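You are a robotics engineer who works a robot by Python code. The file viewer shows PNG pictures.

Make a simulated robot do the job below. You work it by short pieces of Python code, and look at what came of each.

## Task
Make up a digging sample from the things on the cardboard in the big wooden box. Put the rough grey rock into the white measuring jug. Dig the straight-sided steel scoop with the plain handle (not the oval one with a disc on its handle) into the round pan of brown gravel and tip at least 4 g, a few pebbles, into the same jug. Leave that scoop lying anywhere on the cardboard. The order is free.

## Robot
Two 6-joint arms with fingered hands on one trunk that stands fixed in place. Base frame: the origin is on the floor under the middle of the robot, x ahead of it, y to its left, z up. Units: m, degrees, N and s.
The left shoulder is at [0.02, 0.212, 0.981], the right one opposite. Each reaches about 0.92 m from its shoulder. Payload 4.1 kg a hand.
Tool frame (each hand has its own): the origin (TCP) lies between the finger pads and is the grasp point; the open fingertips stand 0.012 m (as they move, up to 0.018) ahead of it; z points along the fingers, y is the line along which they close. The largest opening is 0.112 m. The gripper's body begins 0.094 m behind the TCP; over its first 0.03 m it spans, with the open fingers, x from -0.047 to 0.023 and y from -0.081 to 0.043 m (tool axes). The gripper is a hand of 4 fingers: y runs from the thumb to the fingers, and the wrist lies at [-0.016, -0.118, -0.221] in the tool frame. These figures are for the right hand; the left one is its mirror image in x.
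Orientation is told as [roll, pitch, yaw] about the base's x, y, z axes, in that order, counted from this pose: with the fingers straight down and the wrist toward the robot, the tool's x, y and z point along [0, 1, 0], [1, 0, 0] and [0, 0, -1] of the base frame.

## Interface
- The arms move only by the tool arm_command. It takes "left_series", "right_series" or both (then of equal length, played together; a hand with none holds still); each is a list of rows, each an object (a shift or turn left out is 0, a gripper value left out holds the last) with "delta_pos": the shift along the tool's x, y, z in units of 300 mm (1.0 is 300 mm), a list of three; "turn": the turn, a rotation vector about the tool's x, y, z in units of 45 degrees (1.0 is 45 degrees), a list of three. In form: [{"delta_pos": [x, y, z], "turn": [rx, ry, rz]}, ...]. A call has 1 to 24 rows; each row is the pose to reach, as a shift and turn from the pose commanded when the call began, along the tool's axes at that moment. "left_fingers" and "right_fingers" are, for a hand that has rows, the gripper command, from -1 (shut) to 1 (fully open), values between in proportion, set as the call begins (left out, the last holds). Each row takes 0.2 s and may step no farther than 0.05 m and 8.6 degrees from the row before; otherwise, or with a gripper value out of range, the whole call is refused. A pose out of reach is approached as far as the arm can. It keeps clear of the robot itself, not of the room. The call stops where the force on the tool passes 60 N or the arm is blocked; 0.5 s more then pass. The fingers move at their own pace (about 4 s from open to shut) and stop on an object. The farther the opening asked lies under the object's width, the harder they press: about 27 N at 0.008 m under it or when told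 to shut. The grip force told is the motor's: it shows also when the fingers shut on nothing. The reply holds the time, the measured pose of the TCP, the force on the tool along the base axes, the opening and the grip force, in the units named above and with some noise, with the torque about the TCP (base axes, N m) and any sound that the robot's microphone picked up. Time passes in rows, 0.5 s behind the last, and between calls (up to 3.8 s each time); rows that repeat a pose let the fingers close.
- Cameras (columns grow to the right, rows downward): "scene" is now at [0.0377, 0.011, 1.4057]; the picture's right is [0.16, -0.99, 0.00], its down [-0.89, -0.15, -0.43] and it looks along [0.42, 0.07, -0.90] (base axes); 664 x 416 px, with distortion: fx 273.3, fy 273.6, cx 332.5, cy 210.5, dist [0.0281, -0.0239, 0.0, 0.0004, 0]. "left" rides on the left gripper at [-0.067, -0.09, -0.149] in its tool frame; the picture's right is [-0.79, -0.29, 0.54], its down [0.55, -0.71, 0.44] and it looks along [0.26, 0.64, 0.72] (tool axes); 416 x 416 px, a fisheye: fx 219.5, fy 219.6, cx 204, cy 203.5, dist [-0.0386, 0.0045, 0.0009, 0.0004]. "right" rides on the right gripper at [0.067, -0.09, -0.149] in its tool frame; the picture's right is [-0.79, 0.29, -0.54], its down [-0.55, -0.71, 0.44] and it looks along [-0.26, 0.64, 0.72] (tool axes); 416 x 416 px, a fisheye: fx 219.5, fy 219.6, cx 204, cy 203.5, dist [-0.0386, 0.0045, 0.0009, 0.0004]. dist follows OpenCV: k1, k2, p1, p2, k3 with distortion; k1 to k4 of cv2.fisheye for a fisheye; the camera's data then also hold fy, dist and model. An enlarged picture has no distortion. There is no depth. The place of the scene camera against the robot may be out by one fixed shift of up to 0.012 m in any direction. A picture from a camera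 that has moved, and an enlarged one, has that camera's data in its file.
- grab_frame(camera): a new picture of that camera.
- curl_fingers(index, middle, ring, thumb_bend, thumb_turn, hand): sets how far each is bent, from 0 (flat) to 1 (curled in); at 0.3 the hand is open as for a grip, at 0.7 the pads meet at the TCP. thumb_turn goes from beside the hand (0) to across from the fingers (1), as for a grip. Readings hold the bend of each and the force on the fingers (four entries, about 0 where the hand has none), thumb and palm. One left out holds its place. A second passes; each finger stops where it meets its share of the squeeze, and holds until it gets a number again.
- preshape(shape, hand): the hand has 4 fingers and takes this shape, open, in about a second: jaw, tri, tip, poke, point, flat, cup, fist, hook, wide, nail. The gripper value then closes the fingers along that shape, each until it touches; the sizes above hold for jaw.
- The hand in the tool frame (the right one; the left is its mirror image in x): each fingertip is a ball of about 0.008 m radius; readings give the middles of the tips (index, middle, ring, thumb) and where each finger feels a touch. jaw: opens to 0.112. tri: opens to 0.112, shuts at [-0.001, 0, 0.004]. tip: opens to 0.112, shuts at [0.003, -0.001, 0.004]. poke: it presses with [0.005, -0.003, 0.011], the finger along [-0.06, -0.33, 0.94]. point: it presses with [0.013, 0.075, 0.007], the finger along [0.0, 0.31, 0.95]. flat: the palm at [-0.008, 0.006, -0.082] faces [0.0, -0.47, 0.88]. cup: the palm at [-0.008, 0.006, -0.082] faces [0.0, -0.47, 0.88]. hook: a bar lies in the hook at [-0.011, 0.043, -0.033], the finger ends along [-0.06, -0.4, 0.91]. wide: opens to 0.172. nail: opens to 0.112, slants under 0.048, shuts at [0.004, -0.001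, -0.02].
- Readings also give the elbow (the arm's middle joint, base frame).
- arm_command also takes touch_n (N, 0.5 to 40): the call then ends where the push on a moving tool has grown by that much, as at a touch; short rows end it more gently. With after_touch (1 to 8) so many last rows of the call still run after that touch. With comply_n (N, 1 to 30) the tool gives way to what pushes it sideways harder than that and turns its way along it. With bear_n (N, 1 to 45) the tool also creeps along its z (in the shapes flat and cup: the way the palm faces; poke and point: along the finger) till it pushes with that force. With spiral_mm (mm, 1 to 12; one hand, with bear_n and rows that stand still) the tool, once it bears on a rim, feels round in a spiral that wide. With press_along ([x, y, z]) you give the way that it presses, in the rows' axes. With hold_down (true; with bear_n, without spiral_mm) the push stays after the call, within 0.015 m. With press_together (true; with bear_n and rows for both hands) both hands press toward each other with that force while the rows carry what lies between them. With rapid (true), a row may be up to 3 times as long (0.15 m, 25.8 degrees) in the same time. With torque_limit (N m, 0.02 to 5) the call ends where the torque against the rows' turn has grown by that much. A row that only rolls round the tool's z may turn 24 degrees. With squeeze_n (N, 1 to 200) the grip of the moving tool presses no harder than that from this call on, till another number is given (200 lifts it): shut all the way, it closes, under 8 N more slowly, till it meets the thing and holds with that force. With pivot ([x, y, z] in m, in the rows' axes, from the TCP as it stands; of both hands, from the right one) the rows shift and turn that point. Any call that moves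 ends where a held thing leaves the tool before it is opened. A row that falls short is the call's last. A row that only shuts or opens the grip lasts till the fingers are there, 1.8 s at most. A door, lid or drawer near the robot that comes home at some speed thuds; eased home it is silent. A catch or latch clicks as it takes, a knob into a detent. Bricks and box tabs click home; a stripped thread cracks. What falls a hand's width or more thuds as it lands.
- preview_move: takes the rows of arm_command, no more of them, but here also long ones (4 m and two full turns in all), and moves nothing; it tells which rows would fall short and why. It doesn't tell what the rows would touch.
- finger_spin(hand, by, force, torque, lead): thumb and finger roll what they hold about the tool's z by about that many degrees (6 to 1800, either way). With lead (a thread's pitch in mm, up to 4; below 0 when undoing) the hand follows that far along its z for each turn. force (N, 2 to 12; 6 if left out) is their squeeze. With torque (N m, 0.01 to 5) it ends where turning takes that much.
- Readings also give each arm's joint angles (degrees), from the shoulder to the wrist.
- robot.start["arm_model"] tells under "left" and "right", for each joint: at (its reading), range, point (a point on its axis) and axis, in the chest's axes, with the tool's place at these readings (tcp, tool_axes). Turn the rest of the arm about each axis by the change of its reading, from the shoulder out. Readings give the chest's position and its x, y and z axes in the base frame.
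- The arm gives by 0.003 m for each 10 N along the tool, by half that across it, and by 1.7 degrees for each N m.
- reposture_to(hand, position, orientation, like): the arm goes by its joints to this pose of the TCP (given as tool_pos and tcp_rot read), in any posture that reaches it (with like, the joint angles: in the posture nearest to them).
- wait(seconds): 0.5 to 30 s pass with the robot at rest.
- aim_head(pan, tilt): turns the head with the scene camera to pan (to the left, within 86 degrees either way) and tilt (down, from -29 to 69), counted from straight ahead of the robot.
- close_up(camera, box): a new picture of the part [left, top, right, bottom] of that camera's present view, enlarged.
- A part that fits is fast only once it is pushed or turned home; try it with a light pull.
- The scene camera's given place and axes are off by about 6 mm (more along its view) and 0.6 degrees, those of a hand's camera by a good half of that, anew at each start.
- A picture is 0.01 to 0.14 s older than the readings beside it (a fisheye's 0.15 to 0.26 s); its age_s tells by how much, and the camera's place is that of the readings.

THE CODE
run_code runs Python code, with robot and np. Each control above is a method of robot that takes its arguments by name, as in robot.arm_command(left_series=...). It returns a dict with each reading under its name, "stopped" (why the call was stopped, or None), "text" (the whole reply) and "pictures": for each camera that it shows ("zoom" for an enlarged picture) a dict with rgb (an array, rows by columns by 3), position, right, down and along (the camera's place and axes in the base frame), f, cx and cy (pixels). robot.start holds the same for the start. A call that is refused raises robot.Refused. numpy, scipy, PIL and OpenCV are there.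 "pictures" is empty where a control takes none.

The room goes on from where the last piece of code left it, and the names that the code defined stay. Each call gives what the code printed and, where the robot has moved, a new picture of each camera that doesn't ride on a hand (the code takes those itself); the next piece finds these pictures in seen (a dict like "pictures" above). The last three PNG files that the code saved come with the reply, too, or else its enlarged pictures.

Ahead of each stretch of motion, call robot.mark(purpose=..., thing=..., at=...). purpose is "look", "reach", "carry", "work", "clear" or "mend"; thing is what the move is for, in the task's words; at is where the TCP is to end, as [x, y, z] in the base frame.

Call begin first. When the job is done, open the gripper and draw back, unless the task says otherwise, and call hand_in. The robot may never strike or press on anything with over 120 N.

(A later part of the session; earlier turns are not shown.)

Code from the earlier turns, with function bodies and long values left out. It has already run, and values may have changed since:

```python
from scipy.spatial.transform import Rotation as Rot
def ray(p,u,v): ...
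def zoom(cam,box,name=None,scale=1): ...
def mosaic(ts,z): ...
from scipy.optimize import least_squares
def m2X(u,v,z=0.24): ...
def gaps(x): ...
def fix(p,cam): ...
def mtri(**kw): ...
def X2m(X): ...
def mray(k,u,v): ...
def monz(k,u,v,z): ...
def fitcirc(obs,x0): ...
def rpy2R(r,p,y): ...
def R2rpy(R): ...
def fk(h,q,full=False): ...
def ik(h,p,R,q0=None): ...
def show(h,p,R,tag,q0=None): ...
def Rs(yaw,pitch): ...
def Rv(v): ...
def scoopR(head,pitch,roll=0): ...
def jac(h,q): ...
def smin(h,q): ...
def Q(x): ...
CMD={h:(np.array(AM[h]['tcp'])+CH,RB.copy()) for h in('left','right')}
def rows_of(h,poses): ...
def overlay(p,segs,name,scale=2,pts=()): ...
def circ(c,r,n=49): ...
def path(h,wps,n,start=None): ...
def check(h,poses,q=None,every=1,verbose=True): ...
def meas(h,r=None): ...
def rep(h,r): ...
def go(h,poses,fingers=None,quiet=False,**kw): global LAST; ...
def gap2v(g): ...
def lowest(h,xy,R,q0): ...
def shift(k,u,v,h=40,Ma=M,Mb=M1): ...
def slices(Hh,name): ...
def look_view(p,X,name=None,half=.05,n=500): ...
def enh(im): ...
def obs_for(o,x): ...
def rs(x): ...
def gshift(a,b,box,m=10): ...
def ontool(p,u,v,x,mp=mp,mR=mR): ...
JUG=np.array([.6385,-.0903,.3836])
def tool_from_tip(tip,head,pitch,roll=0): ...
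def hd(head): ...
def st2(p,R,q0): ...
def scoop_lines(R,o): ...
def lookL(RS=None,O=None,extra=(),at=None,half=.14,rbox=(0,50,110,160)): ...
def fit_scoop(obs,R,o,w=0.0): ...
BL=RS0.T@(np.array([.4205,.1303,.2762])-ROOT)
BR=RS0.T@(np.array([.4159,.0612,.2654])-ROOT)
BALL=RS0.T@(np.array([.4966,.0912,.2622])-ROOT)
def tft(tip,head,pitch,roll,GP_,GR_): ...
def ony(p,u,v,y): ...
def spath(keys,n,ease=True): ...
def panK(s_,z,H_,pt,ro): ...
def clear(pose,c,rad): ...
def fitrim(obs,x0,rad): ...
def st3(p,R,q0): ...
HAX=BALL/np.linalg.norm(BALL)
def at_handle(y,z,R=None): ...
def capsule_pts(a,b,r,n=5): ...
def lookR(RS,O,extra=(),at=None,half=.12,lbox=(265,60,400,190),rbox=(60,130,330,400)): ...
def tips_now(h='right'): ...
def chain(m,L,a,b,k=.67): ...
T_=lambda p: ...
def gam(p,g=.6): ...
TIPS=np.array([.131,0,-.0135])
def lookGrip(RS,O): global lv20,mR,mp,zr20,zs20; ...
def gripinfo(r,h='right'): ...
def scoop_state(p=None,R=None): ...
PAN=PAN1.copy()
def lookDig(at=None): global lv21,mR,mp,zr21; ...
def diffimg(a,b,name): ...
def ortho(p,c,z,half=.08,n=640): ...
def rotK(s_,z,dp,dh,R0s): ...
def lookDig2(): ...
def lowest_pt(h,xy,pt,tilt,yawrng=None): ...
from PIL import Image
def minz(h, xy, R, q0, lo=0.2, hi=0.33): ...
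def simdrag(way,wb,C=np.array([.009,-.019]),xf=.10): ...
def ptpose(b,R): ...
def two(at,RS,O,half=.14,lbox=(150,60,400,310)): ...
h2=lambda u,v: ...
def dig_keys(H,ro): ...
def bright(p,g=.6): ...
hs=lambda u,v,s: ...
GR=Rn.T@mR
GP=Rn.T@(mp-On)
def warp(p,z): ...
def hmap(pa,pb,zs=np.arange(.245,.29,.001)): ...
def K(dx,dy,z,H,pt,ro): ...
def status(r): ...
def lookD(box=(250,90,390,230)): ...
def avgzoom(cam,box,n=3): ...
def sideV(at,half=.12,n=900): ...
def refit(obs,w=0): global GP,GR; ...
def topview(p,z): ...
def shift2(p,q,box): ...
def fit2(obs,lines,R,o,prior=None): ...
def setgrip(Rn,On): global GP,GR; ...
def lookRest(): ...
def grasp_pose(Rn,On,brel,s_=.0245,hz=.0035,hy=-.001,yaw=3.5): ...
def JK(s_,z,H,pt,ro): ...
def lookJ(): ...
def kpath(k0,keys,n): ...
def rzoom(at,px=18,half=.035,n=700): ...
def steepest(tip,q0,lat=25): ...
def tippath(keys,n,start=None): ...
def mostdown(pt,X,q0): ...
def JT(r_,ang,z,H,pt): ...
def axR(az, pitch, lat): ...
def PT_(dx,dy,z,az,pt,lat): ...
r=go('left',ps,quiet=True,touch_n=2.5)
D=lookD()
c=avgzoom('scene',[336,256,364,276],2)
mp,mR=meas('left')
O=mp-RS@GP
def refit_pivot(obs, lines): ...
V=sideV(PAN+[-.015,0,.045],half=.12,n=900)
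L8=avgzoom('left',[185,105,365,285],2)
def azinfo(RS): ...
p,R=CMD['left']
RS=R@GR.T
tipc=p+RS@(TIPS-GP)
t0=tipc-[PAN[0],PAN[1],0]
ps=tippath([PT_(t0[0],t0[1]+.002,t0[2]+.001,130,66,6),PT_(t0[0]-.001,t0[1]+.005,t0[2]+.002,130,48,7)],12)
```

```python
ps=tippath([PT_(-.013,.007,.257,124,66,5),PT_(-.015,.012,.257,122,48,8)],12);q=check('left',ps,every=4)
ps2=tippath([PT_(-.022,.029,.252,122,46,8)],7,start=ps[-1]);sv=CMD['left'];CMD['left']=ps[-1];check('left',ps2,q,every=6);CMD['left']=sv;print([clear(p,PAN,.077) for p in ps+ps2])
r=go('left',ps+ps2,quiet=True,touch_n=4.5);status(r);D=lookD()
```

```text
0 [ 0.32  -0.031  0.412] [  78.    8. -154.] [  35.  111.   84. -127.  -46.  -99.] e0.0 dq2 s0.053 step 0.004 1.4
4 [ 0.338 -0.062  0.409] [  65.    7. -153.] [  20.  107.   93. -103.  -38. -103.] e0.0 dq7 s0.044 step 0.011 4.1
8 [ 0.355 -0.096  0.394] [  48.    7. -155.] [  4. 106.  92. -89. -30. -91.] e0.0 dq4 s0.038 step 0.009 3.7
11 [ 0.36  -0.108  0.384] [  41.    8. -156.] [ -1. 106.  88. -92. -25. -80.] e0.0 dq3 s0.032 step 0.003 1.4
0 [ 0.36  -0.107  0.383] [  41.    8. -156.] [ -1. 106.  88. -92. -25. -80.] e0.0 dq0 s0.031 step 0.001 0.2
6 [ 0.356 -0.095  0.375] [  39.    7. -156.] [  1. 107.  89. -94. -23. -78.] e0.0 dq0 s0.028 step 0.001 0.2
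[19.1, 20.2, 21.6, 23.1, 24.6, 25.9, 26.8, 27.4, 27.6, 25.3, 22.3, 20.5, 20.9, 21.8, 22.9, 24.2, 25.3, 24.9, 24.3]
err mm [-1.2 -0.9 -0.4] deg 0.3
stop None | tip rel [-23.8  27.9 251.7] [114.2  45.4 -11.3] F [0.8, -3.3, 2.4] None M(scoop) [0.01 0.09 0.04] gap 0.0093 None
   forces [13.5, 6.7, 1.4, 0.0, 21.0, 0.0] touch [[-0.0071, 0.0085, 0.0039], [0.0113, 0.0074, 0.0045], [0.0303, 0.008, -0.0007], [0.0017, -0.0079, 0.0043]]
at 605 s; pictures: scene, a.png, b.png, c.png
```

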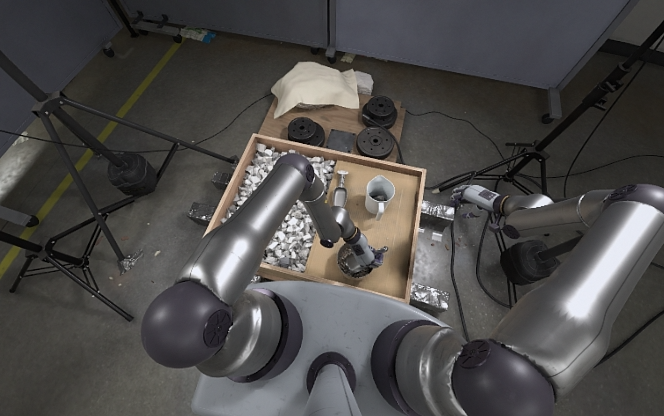

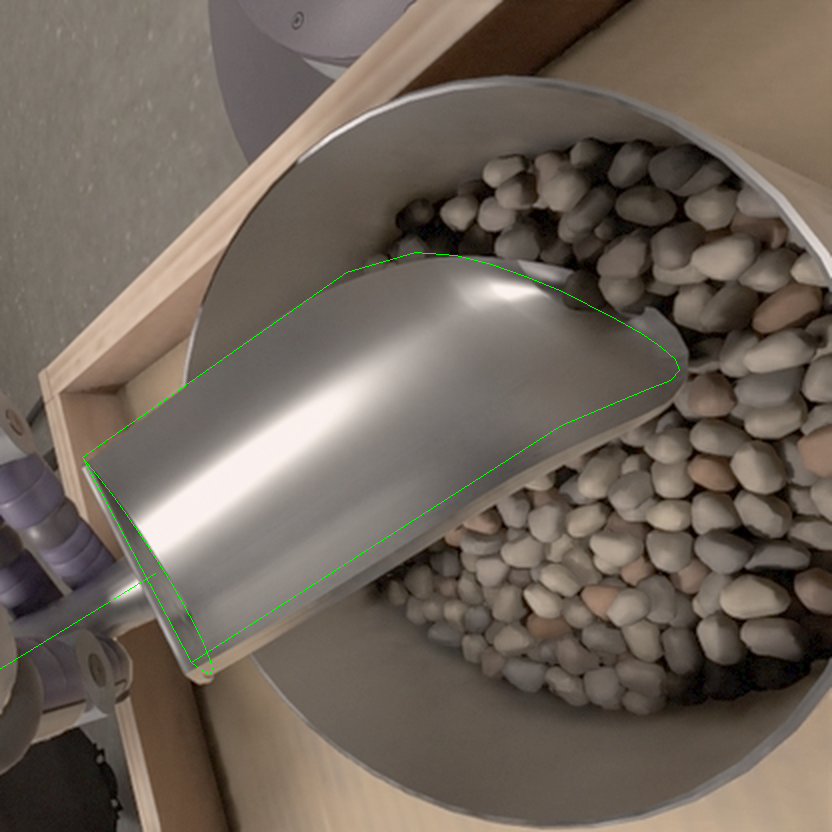

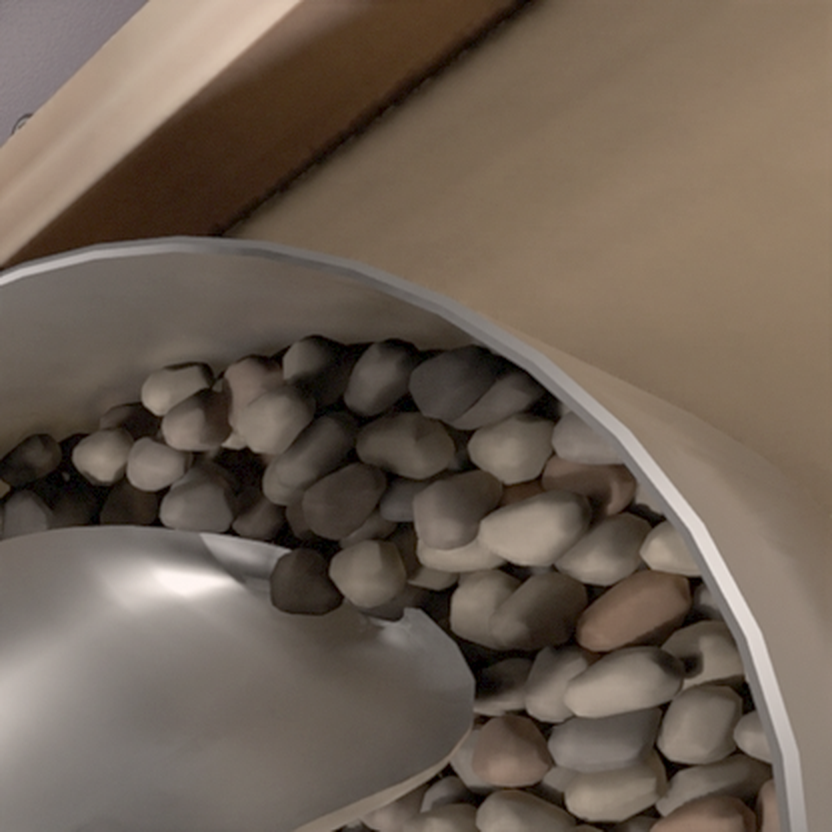

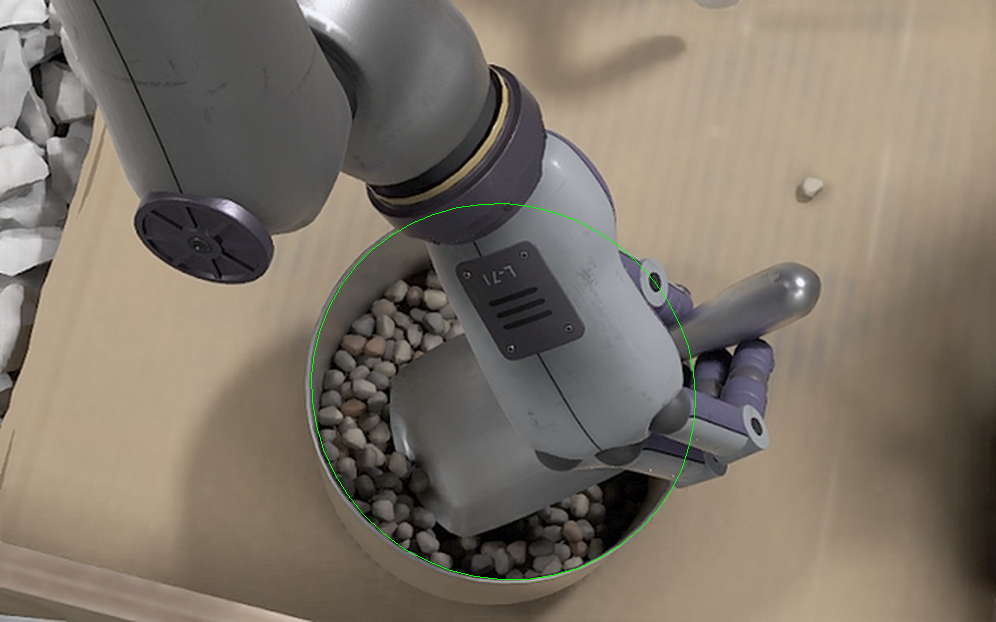

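```python
ps=tippath([PT_(-.029,.038,.2535,123,44,8)],6)
r=go('left',ps,quiet=True,touch_n=4);status(r);D=lookD()
```

```text
err mm [-0.  -1.5 -0.3] deg 0.2
stop stopped in row 6 (left hand): the force on the tool changed by as much as was asked; the commanded pose now lies on the row's line, as far along as the tool got | tip rel [-28.6  36.6 253.2] [115.1  43.5 -11.1] F [1.1, -1.1, 0.5] None M(scoop) [ 0.    0.04 -0.02] gap 0.0094 None
   forces [12.9, 6.6, 1.9, 0.0, 21.0, 0.1] touch [[-0.0077, 0.0083, 0.0034], [0.0108, 0.0074, 0.0045], [0.0309, 0.0073, 0.0004], [0.0012, -0.0091, 0.0037]]
at 612 s; pictures: scene, a.png, b.png, c.png
```

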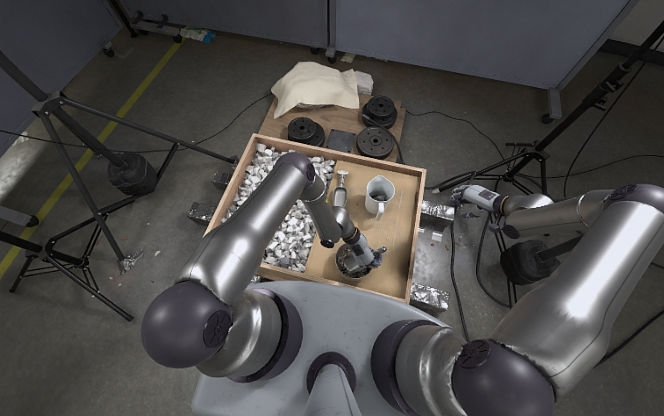

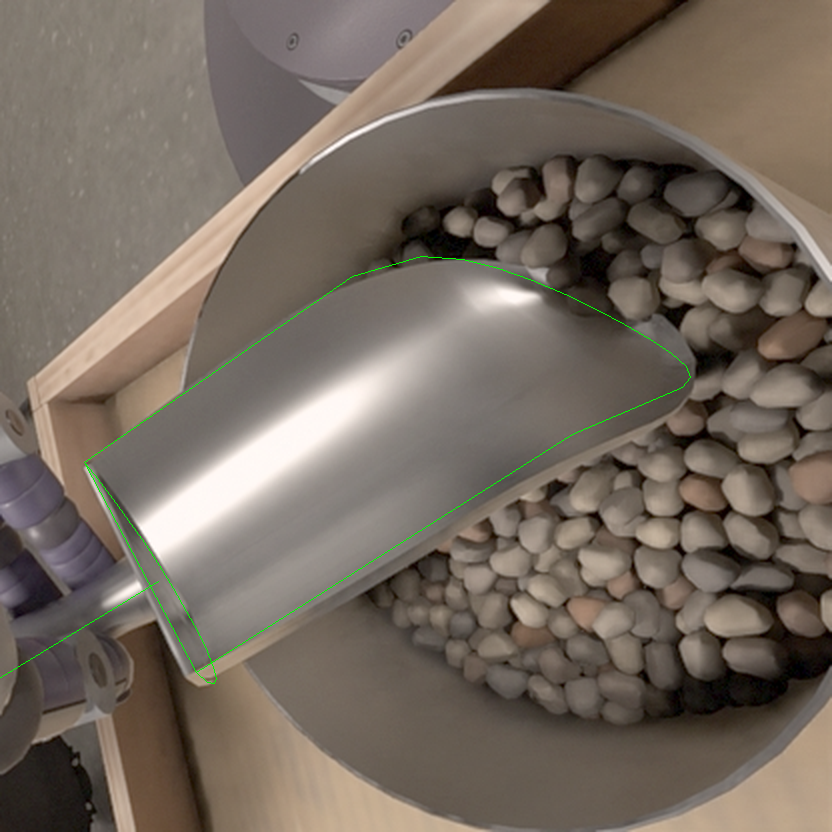

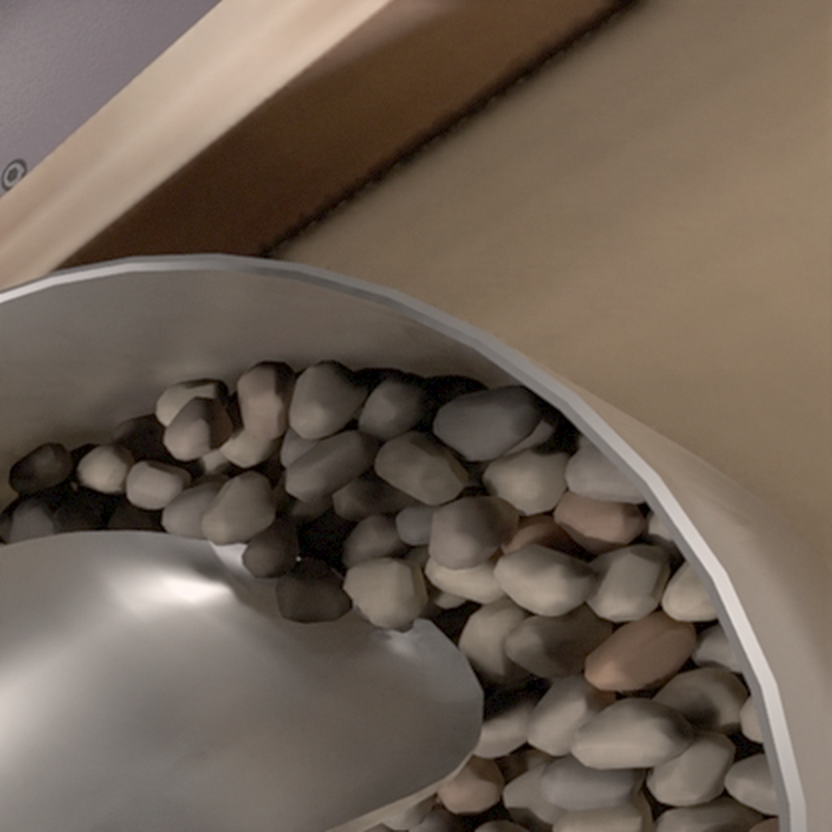

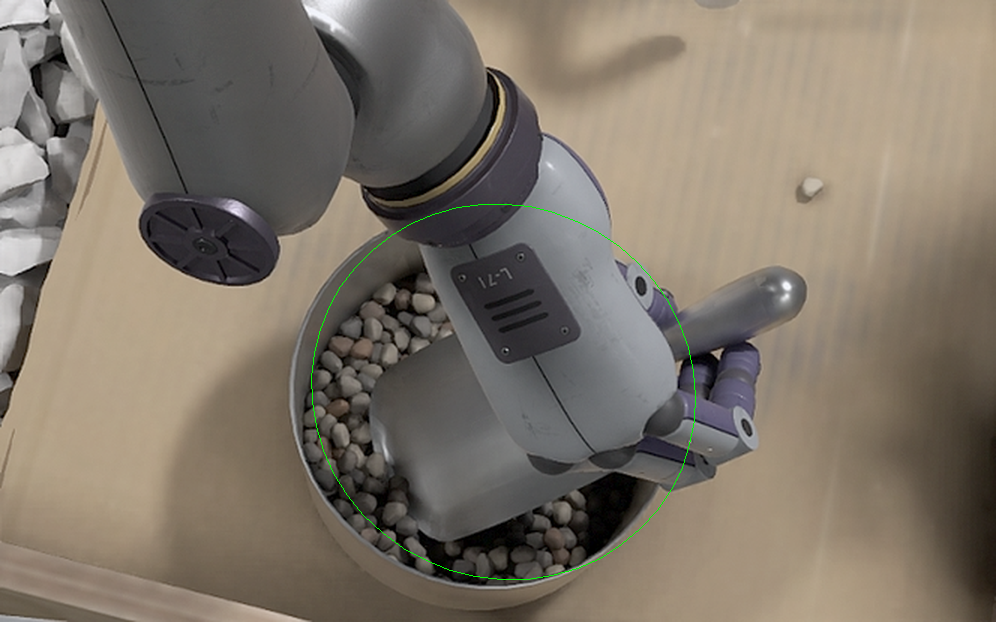

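```python
PAN=np.array([.3387,-.0276,.3168])
ps=tippath([PT_(-.0262,.032,.259,123,45,8),PT_(-.030,.038,.265,124,45,8),PT_(-.033,.042,.275,127,41,8),PT_(-.026,.032,.298,138,32,8)],15);check('left',ps,every=4);print([clear(p,PAN,.077) for p in ps])
r=go('left',ps,quiet=True,touch_n=3.5);status(r);D=lookD()
```

```text
0 [ 0.352 -0.088  0.377] [  38.    7. -155.] [  0. 106.  91. -90. -23. -80.] e0.0 dq2 s0.029 step 0.004 0.5
4 [ 0.351 -0.078  0.39 ] [  37.    7. -152.] [ -1. 103.  96. -80. -23. -87.] e0.0 dq1 s0.034 step 0.003 1.9
8 [ 0.369 -0.081  0.393] [  31.    6. -146.] [ -5. 102.  94. -79. -21. -75.] e0.0 dq3 s0.032 step 0.005 2.2
12 [ 0.388 -0.085  0.395] [  26.    6. -141.] [ -6. 102.  91. -80. -19. -64.] e0.0 dq2 s0.029 step 0.004 1.5
14 [ 0.394 -0.087  0.395] [  26.    5. -139.] [ -7. 102.  90. -81. -19. -61.] e0.0 dq1 s0.028 step 0.002 0.7
[22.0, 20.5, 17.4, 15.6, 15.0, 15.6, 17.1, 18.9, 21.1, 22.9, 24.2, 25.7, 27.4, 28.9, 29.9]
err mm [ 0.5  0.1 -2.2] deg 0.3
stop None | tip rel [-26.  32. 296.] [133.3  31.5  -9.4] F [0.1, 0.0, -1.1] None M(scoop) [0.03 0.06 0.03] gap 0.0092 None
   forces [13.2, 5.8, 2.7, 0.0, 21.3, 0.0] touch [[-0.0075, 0.0083, 0.0031], [0.0108, 0.0064, 0.0038], [0.0287, 0.0069, -0.0004], [0.0005, -0.0103, 0.004]]
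at 620 s; pictures: scene, a.png, b.png, c.png
```

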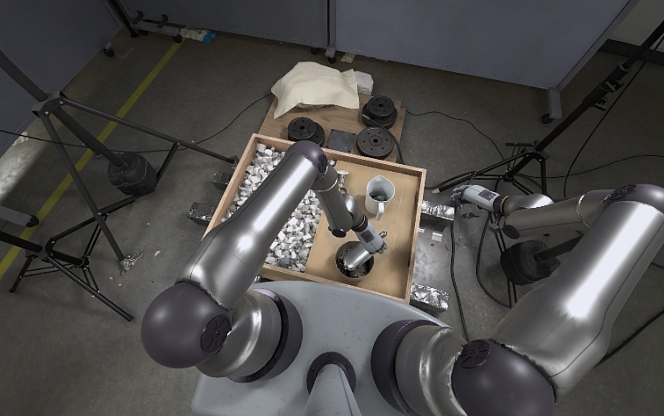

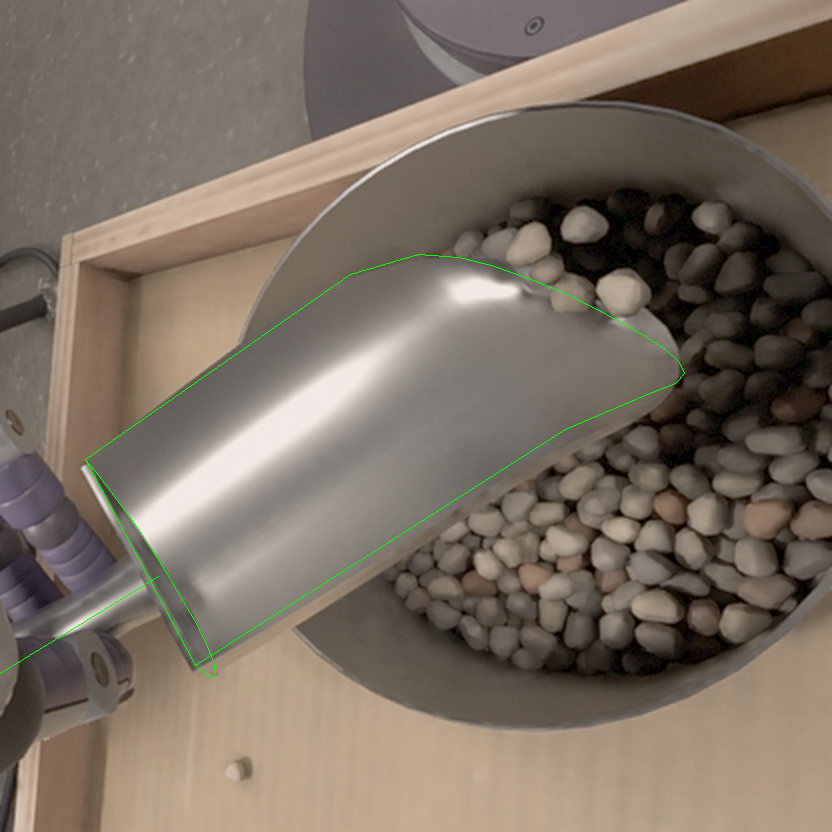

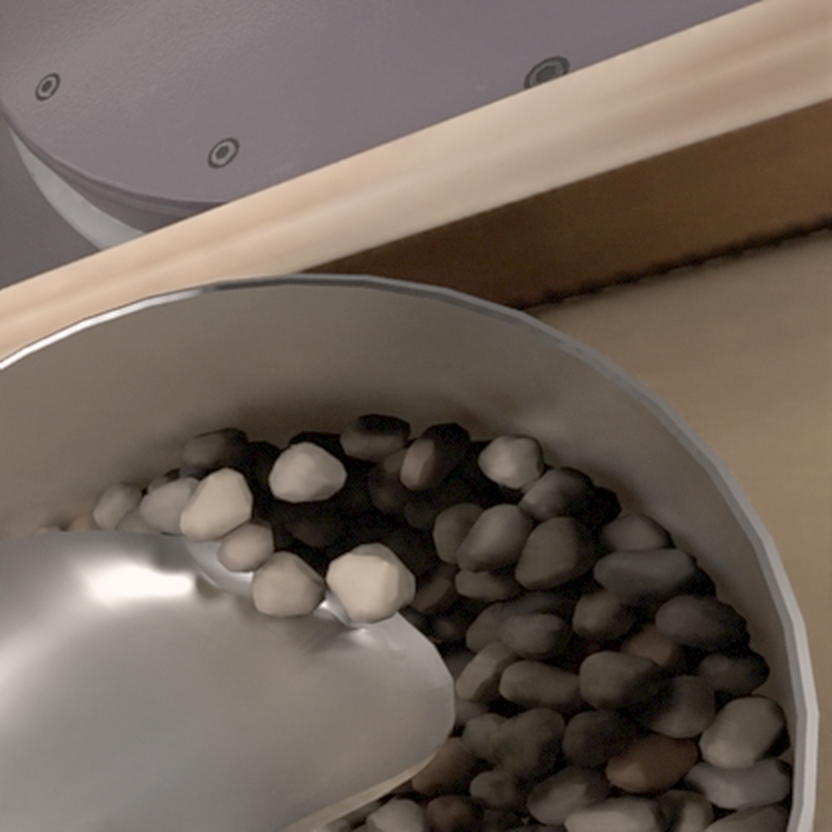

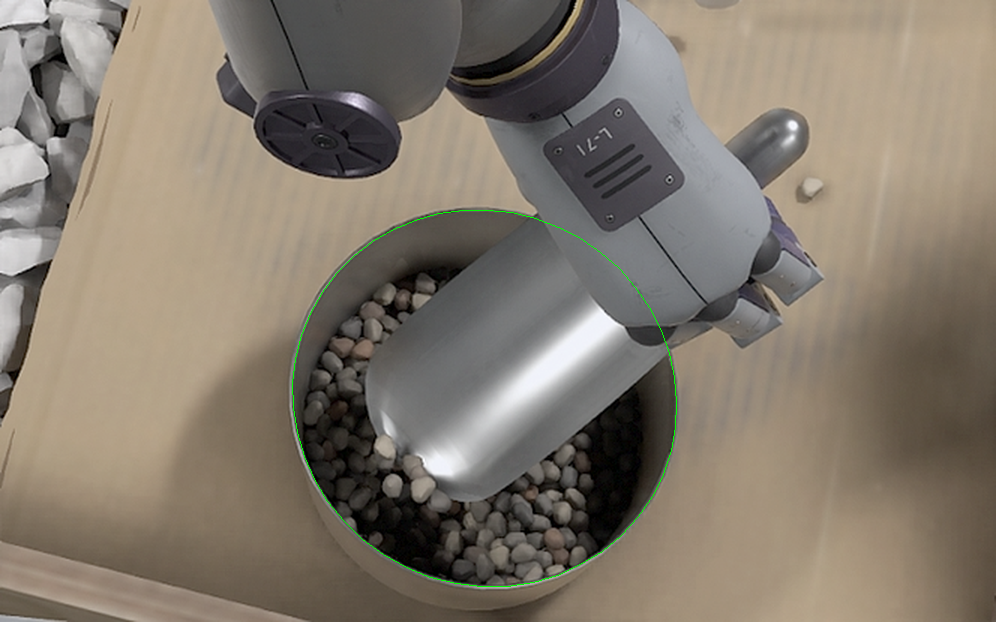

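```python
def SK(x,y,z,H,pt,ro): return (np.array([x,y,z]),scoopR(H,pt,ro))
keysA=[SK(PAN[0]-.012,PAN[1]+.014,.34,165,20,-5),SK(PAN[0]+.015,PAN[1]-.008,.375,198,11,0),SK(.43,-.06,.40,228,8,3),SK(.54,-.075,.42,256,12,5),SK(*(JUG+hd(252)*-.012)[:2],.408,252,32,5)]
psA=tippath(keysA,36);q=check('left',psA,every=3);print([clear(p,PAN,.077) for p in psA[:14]],[clear(p,JUG,.06) for p in psA[20:]])
qs=np.array([8,116,0,65,-78,-80,-135.])
for z in(.42,.47,.52):
    for lat in(2,8): print(z,lat,steepest(np.array([JUG[0]+.006,JUG[1]-.003,z]),qs,lat)[:4])
```

```text
0 [ 0.397 -0.086  0.396] [  25.    5. -138.] [ -7. 102.  90. -81. -19. -60.] e0.0 dq1 s0.028 step 0.004 1.5
3 [ 0.414 -0.081  0.4  ] [  22.    4. -131.] [ -6. 101.  88. -83. -19. -50.] e0.0 dq4 s0.027 step 0.007 3.0
6 [ 0.439 -0.069  0.405] [  18.    2. -121.] [ -4. 100.  85. -85. -19. -38.] e0.0 dq4 s0.025 step 0.010 4.2
9 [ 0.464 -0.048  0.412] [  14.    1. -108.] [ -3.  98.  85. -78. -19. -32.] e0.0 dq4 s0.028 step 0.012 5.0
12 [ 0.485 -0.016  0.418] [  9.  -3. -91.] [  0.  96.  86. -69. -21. -27.] e0.0 dq4 s0.035 step 0.013 6.0
15 [0.498 0.017 0.426] [  5.  -5. -74.] [  3.  94.  89. -50. -27. -31.] e0.0 dq7 s0.052 step 0.012 5.7
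18 [0.518 0.042 0.435] [  4.  -8. -57.] [  3.  92.  91. -34. -34. -33.] e0.0 dq5 s0.071 step 0.011 5.6
21 [0.537 0.061 0.447] [  3.  -8. -41.] [  1.  91.  92. -15. -40. -34.] e0.0 dq7 s0.092 step 0.009 5.8
24 [0.551 0.07  0.463] [  5.  -9. -25.] [ -5.  91.  92.   6. -46. -35.] e0.0 dq6 s0.092 step 0.008 4.6
27 [0.589 0.067 0.474] [  9. -10. -21.] [ -7.  92.  83.  16. -42. -41.] e0.0 dq4 s0.076 step 0.016 1.5
30 [0.631 0.056 0.49 ] [ 17.  -9. -23.] [-11.  93.  71.  31. -35. -59.] e0.0 dq7 s0.055 step 0.015 2.9
33 [0.664 0.043 0.502] [ 24.  -7. -26.] [-13.  96.  58.  46. -31. -82.] e0.0 dq7 s0.042 step 0.011 2.4
35 [0.678 0.037 0.506] [ 27.  -7. -28.] [-13.  97.  52.  53. -29. -92.] e0.0 dq5 s0.037 step 0.007 1.5
[30.4, 31.4, 32.4, 33.6, 35.4, 38.1, 41.4, 45.1, 46.8, 49.1, 51.5, 54.0, 56.8, 59.8] [96.1, 91.8, 85.1, 75.6, 64.3, 53.8, 44.3, 36.6, 31.8, 30.1, 30.2, 32.7, 35.8, 39.3, 41.4, 41.0]
0.42 2 (True, array([  11.,  117.,   64.,  -76.,  -85., -122.]), 'pitch 119 lateral 2', 'open side to 159')
0.42 8 (True, array([  12.,  117.,   64.,  -79.,  -82., -128.]), 'pitch 122 lateral 8', 'open side to 154')
0.47 2 (True, array([  13.,  117.,   65.,  -82.,  -92., -130.]), 'pitch 130 lateral 2', 'open side to 158')
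0.47 8 (True, array([  14.,  117.,   65.,  -84.,  -89., -135.]), 'pitch 132 lateral 8', 'open side to 152')
0.52 2 (True, array([  14.,  117.,   65.,  -86.,  -97., -137.]), 'pitch 139 lateral 2', 'open side to 158')
0.52 8 (True, array([  14.,  117.,   65.,  -87.,  -95., -142.]), 'pitch 141 lateral 7', 'open side to 152')
at 620 s; pictures: none, as the robot has not moved
```

```python
ps=tippath(keysA[:2],14);psB=tippath(keysA[2:],23,start=ps[-1])
robot.mark(purpose='carry',thing='gravel in the scoop',at=[float(a) for a in psB[-1][0]])
r=go('left',ps,quiet=True);m1=fix(zoom('left',[290,125,370,205]),'left')
r=go('left',psB,quiet=True);status(r);J=lookJ()
m2=fix(zoom('left',[290,115,380,205]),'left')
Image.fromarray(np.hstack([gam(m1)['rgb'],gam(m2,.5)['rgb']])).resize((1400,700),Image.LANCZOS).save('a.png')
```

```text
err mm [-0.3  0.2 -0.5] deg 0.5
err mm [-3.   0.7 -1.7] deg 0.7
stop None | tip rel [300.8 -50.5 406.1] [252.2  32.1   4.5] F [-0.1, 0.6, -1.4] None M(scoop) [-0.02  0.04  0.01] gap 0.0089 None
   forces [11.6, 6.4, 2.5, 0.1, 20.4, 0.1] touch [[-0.0077, 0.0079, 0.0034], [0.0106, 0.0069, 0.0036], [0.0303, 0.0072, -0.0012], [0.0017, -0.0096, 0.0038]]
at 630 s; pictures: scene, b.png, c.png, a.png
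```

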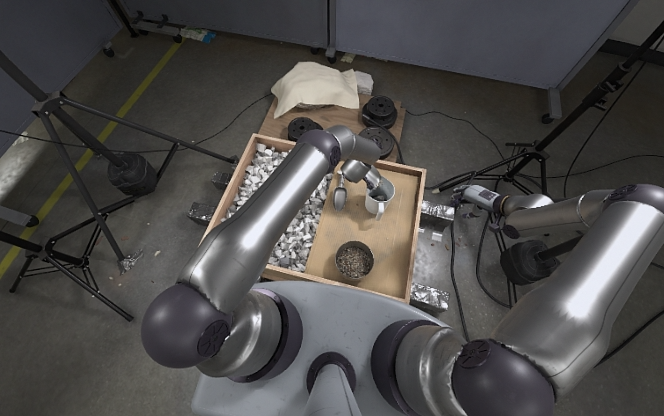

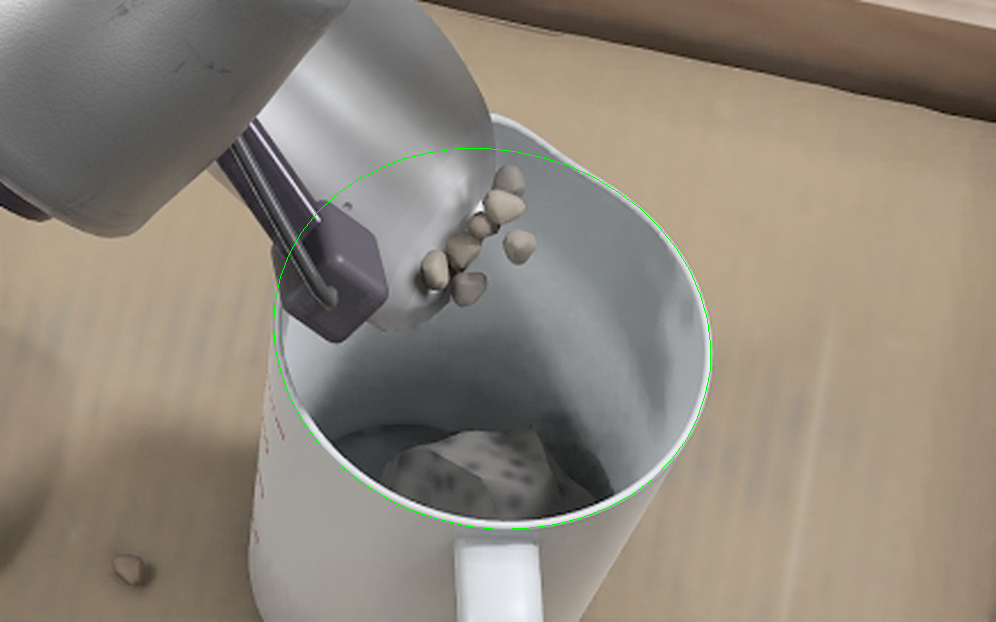

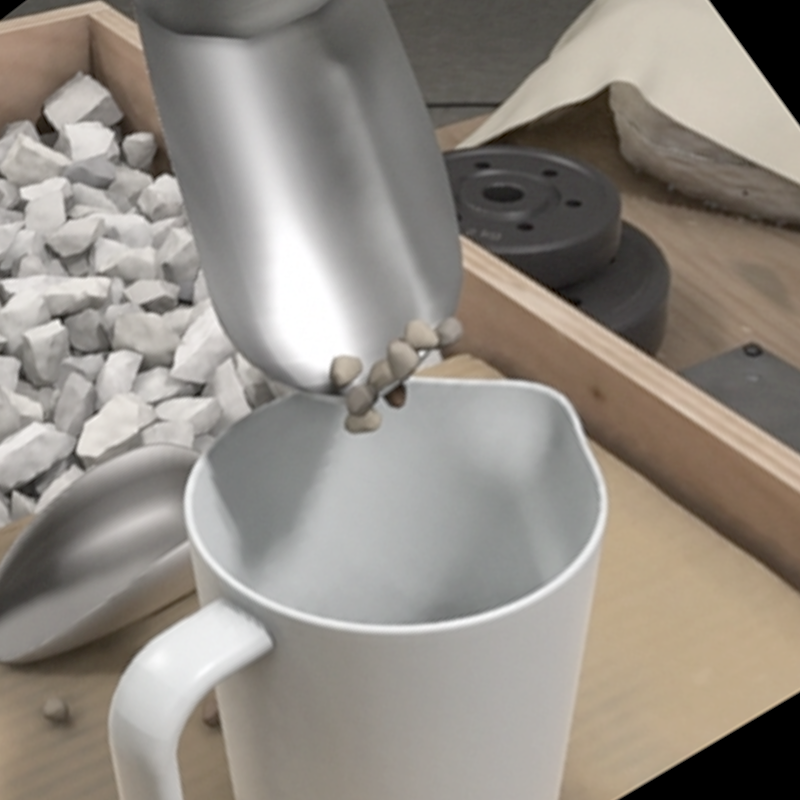

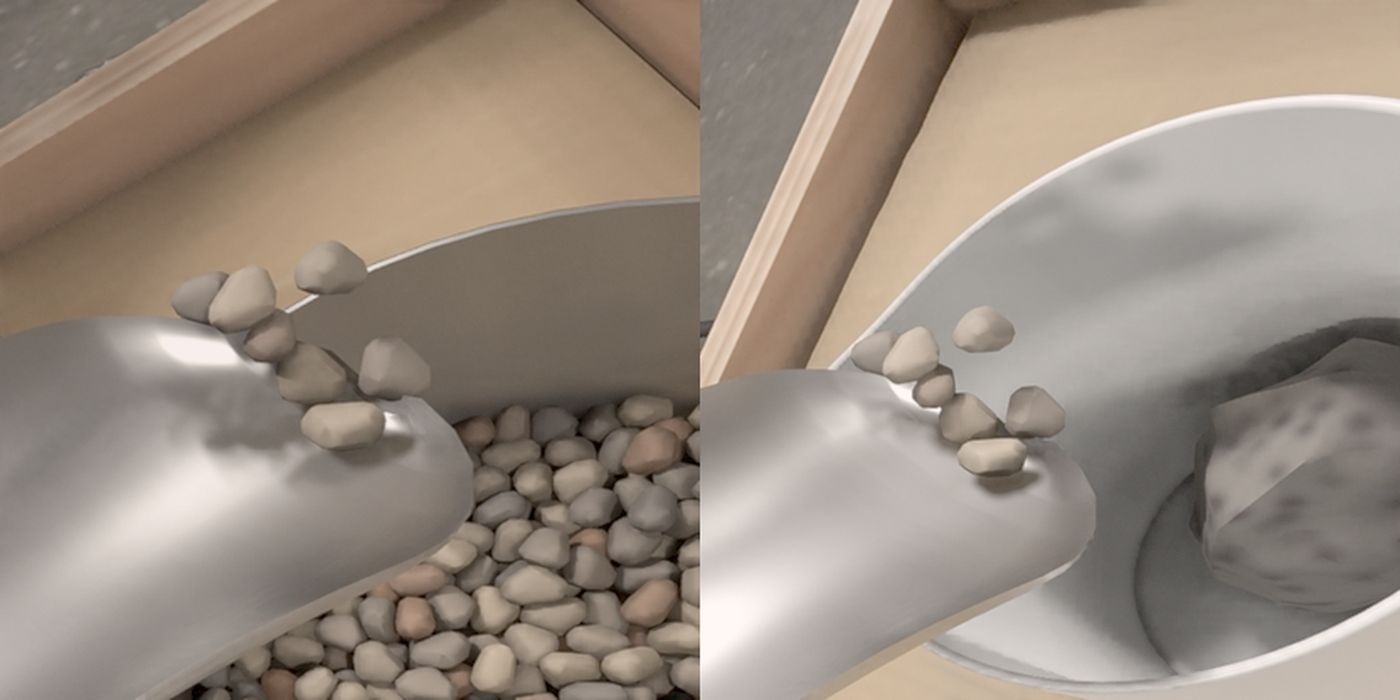

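```python
def CK(z,RS,off=np.array([0,.008,.004])):
    t=np.array([JUG[0],JUG[1],z])-RS@off*[1,1,0];return (t,RS)
Ra=steepest(np.array([JUG[0]+.006,JUG[1]+.005,.42]),qs,4)[4];Rb=steepest(np.array([JUG[0]+.006,JUG[1]+.005,.50]),qs,7)[4]
ps=tippath([CK(.398,scoopR(219,55,3)),CK(.39,axR(195,78,0)),CK(.392,axR(177,100,2))],20);q=check('left',ps,every=4);print([clear(p,JUG,.0585) for p in ps])
psB=tippath([CK(.424,Ra),CK(.503,Rb)],14,start=ps[-1]);sv=CMD['left'];CMD['left']=ps[-1];check('left',psB,q,every=3);CMD['left']=sv
robot.mark(purpose='work',thing='white measuring jug',at=[float(a) for a in psB[-1][0]])
r=go('left',ps,quiet=True);m1=fix(zoom('left',[290,115,380,205]),'left')
r=go('left',psB,quiet=True);status(r);J=lookJ()
m2=fix(zoom('left',[290,115,380,205]),'left')
Image.fromarray(np.hstack([gam(m1)['rgb'],gam(m2,.5)['rgb']])).resize((1400,700),Image.LANCZOS).save('a.png')
```

```text
0 [0.68  0.034 0.508] [ 28.  -6. -30.] [-13.  98.  51.  52. -29. -93.] e0.0 dq2 s0.037 step 0.004 1.9
4 [0.693 0.005 0.522] [ 37.  -4. -44.] [-16.  98.  51.  44. -28. -99.] e0.0 dq4 s0.036 step 0.011 5.2
8 [ 0.691 -0.041  0.538] [ 52.  -1. -64.] [-19.  99.  59.  20. -36. -96.] e0.0 dq7 s0.059 step 0.012 6.3
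12 [ 0.655 -0.077  0.545] [ 72.   3. -81.] [ -19.  103.   72.   -3.  -60. -101.] e0.0 dq6 s0.105 step 0.013 6.5
16 [ 0.614 -0.087  0.544] [ 88.   7. -94.] [ -12.  107.   78.  -24.  -77. -112.] e0.0 dq5 s0.116 step 0.009 4.5
19 [ 0.597 -0.085  0.541] [ 94.   8. -98.] [  -7.  110.   78.  -35.  -81. -118.] e0.0 dq2 s0.108 step 0.004 1.8
[40.3, 40.6, 40.0, 39.1, 38.2, 37.3, 36.3, 35.4, 34.4, 33.2, 32.0, 31.2, 30.7, 30.6, 30.6, 30.6, 30.4, 30.3, 30.3, 30.3]
0 [ 0.594 -0.084  0.54 ] [ 95.   8. -99.] [  -6.  110.   78.  -38.  -81. -119.] e0.0 dq3 s0.105 step 0.003 1.9
3 [ 0.577 -0.073  0.54 ] [ 103.    8. -107.] [   4.  112.   74.  -58.  -82. -122.] e0.0 dq8 s0.087 step 0.008 4.6
6 [ 0.554 -0.06   0.546] [ 114.   11. -113.] [  12.  116.   67.  -77.  -84. -124.] e0.0 dq4 s0.068 step 0.009 4.0
9 [ 0.533 -0.056  0.564] [ 124.   13. -111.] [  15.  118.   65.  -83.  -89. -132.] e0.0 dq3 s0.064 step 0.010 3.3
12 [ 0.521 -0.053  0.588] [ 131.   15. -110.] [  15.  117.   67.  -86.  -92. -139.] e0.0 dq2 s0.067 step 0.007 1.8
13 [ 0.519 -0.053  0.592] [ 132.   15. -109.] [  15.  117.   67.  -87.  -93. -140.] e0.0 dq1 s0.068 step 0.004 1.0
err mm [-0.1 -1.8 -1.7] deg 0.3
err mm [-0.8 -1.3 -1.1] deg 0.6
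stop None | tip rel [303.6 -56.7 501.1] [ 347.7   41.9 -170.7] F [-0.9, 0.5, -1.4] None M(scoop) [-0.02 -0.04  0.02] gap 0.0089 None
   forces [12.6, 5.9, 2.0, 0.0, 20.2, 0.0] touch [[-0.0078, 0.0081, 0.0043], [0.0112, 0.0063, 0.0044], [0.0297, 0.0074, -0.0007], [0.0013, -0.0086, 0.0032]]
at 639 s; pictures: scene, b.png, c.png, a.png
```

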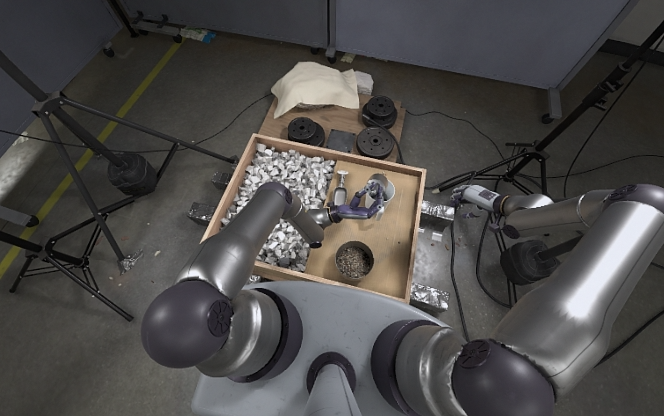

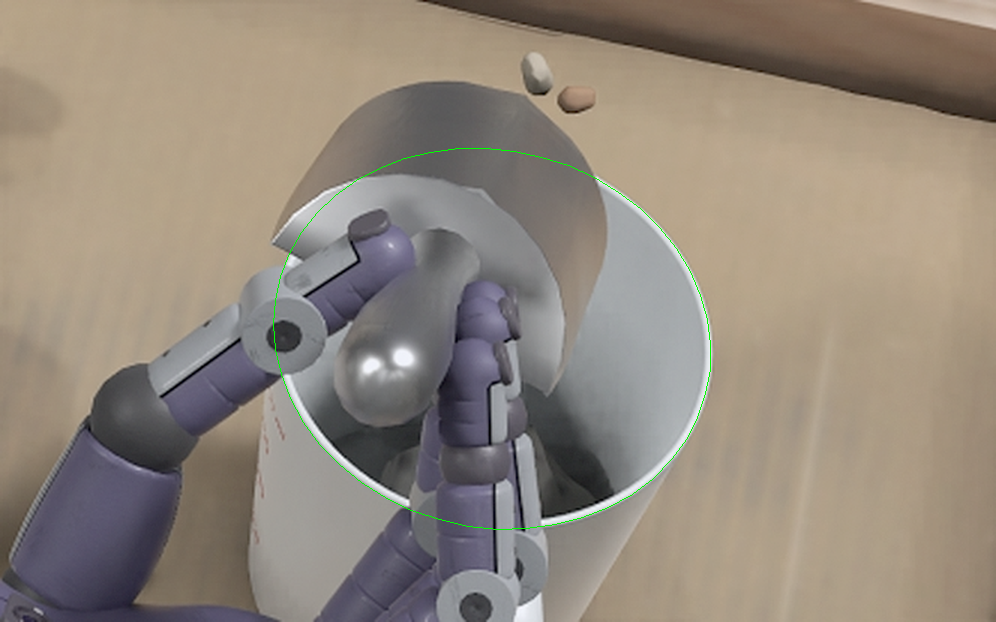

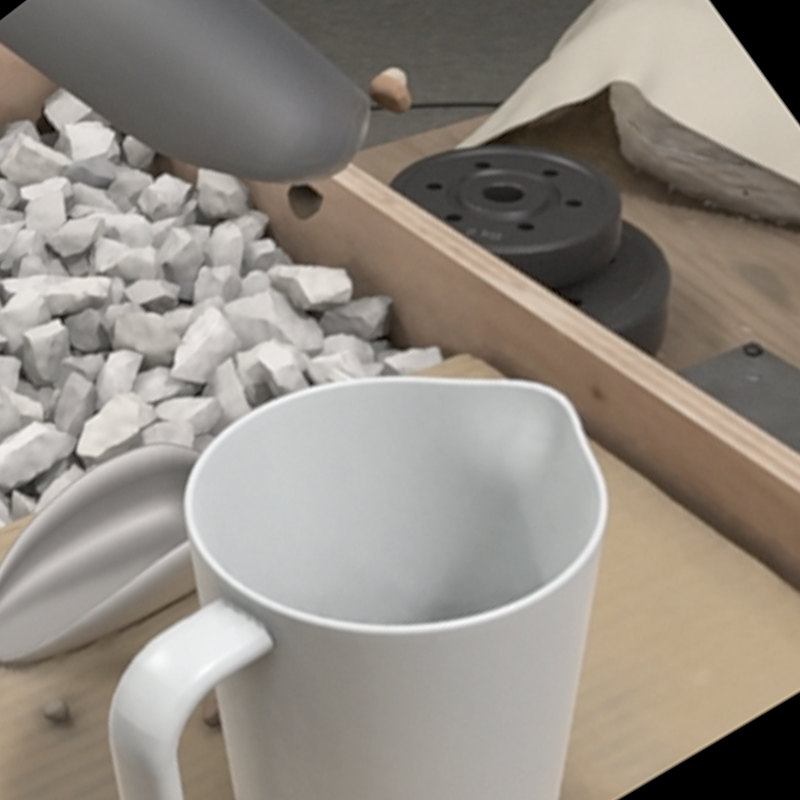

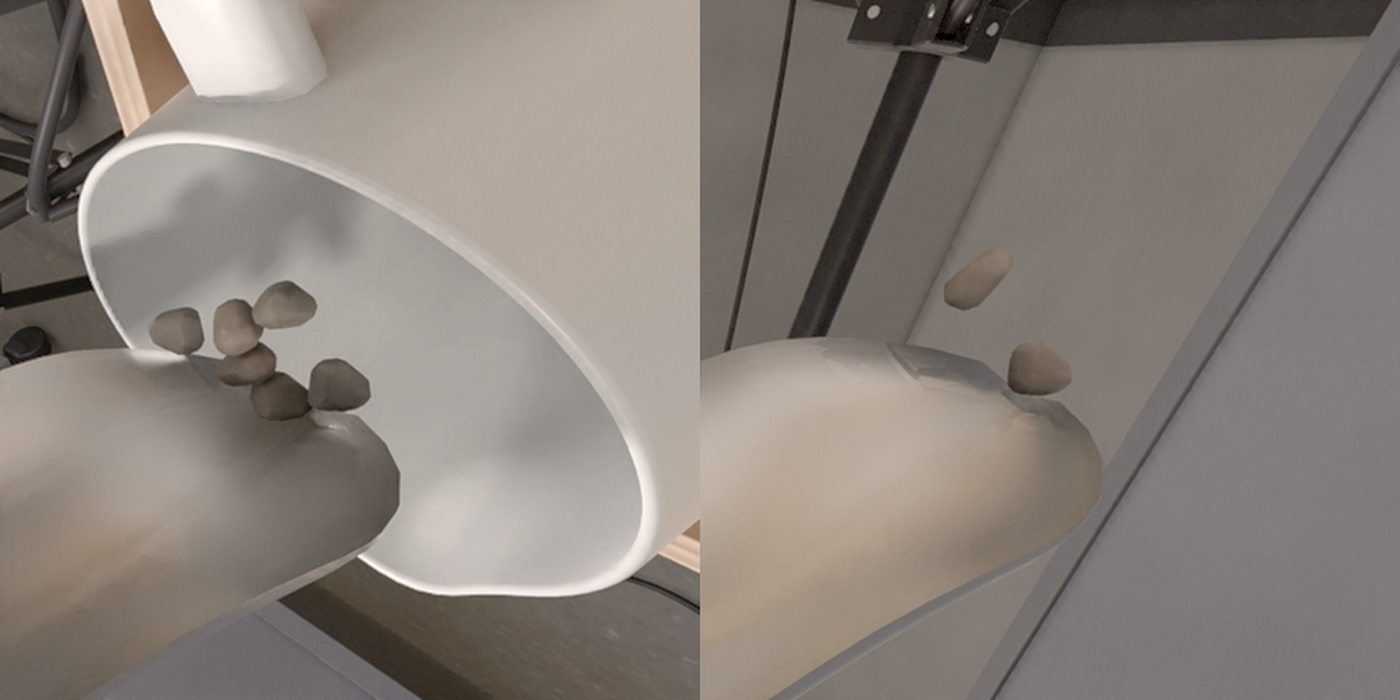

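```python
mp,mR=meas('left');RS=mR@GR.T;O=mp-RS@GP
m3=fix(zoom('left',[290,115,380,205]),'left');overlay(gam(m3,.6),[],'a.png',1.8)
V=rzoom(O+RS@TIPS,34,half=.04);overlay(gam(V,.7),[],'c.png',1)
sj=fix(zoom('scene',[356,160,406,200]),'scene');overlay(gam(sj,.7),[],'b.png',1.5)
```

```text
at 644 s; pictures: a.png, c.png, b.png
```

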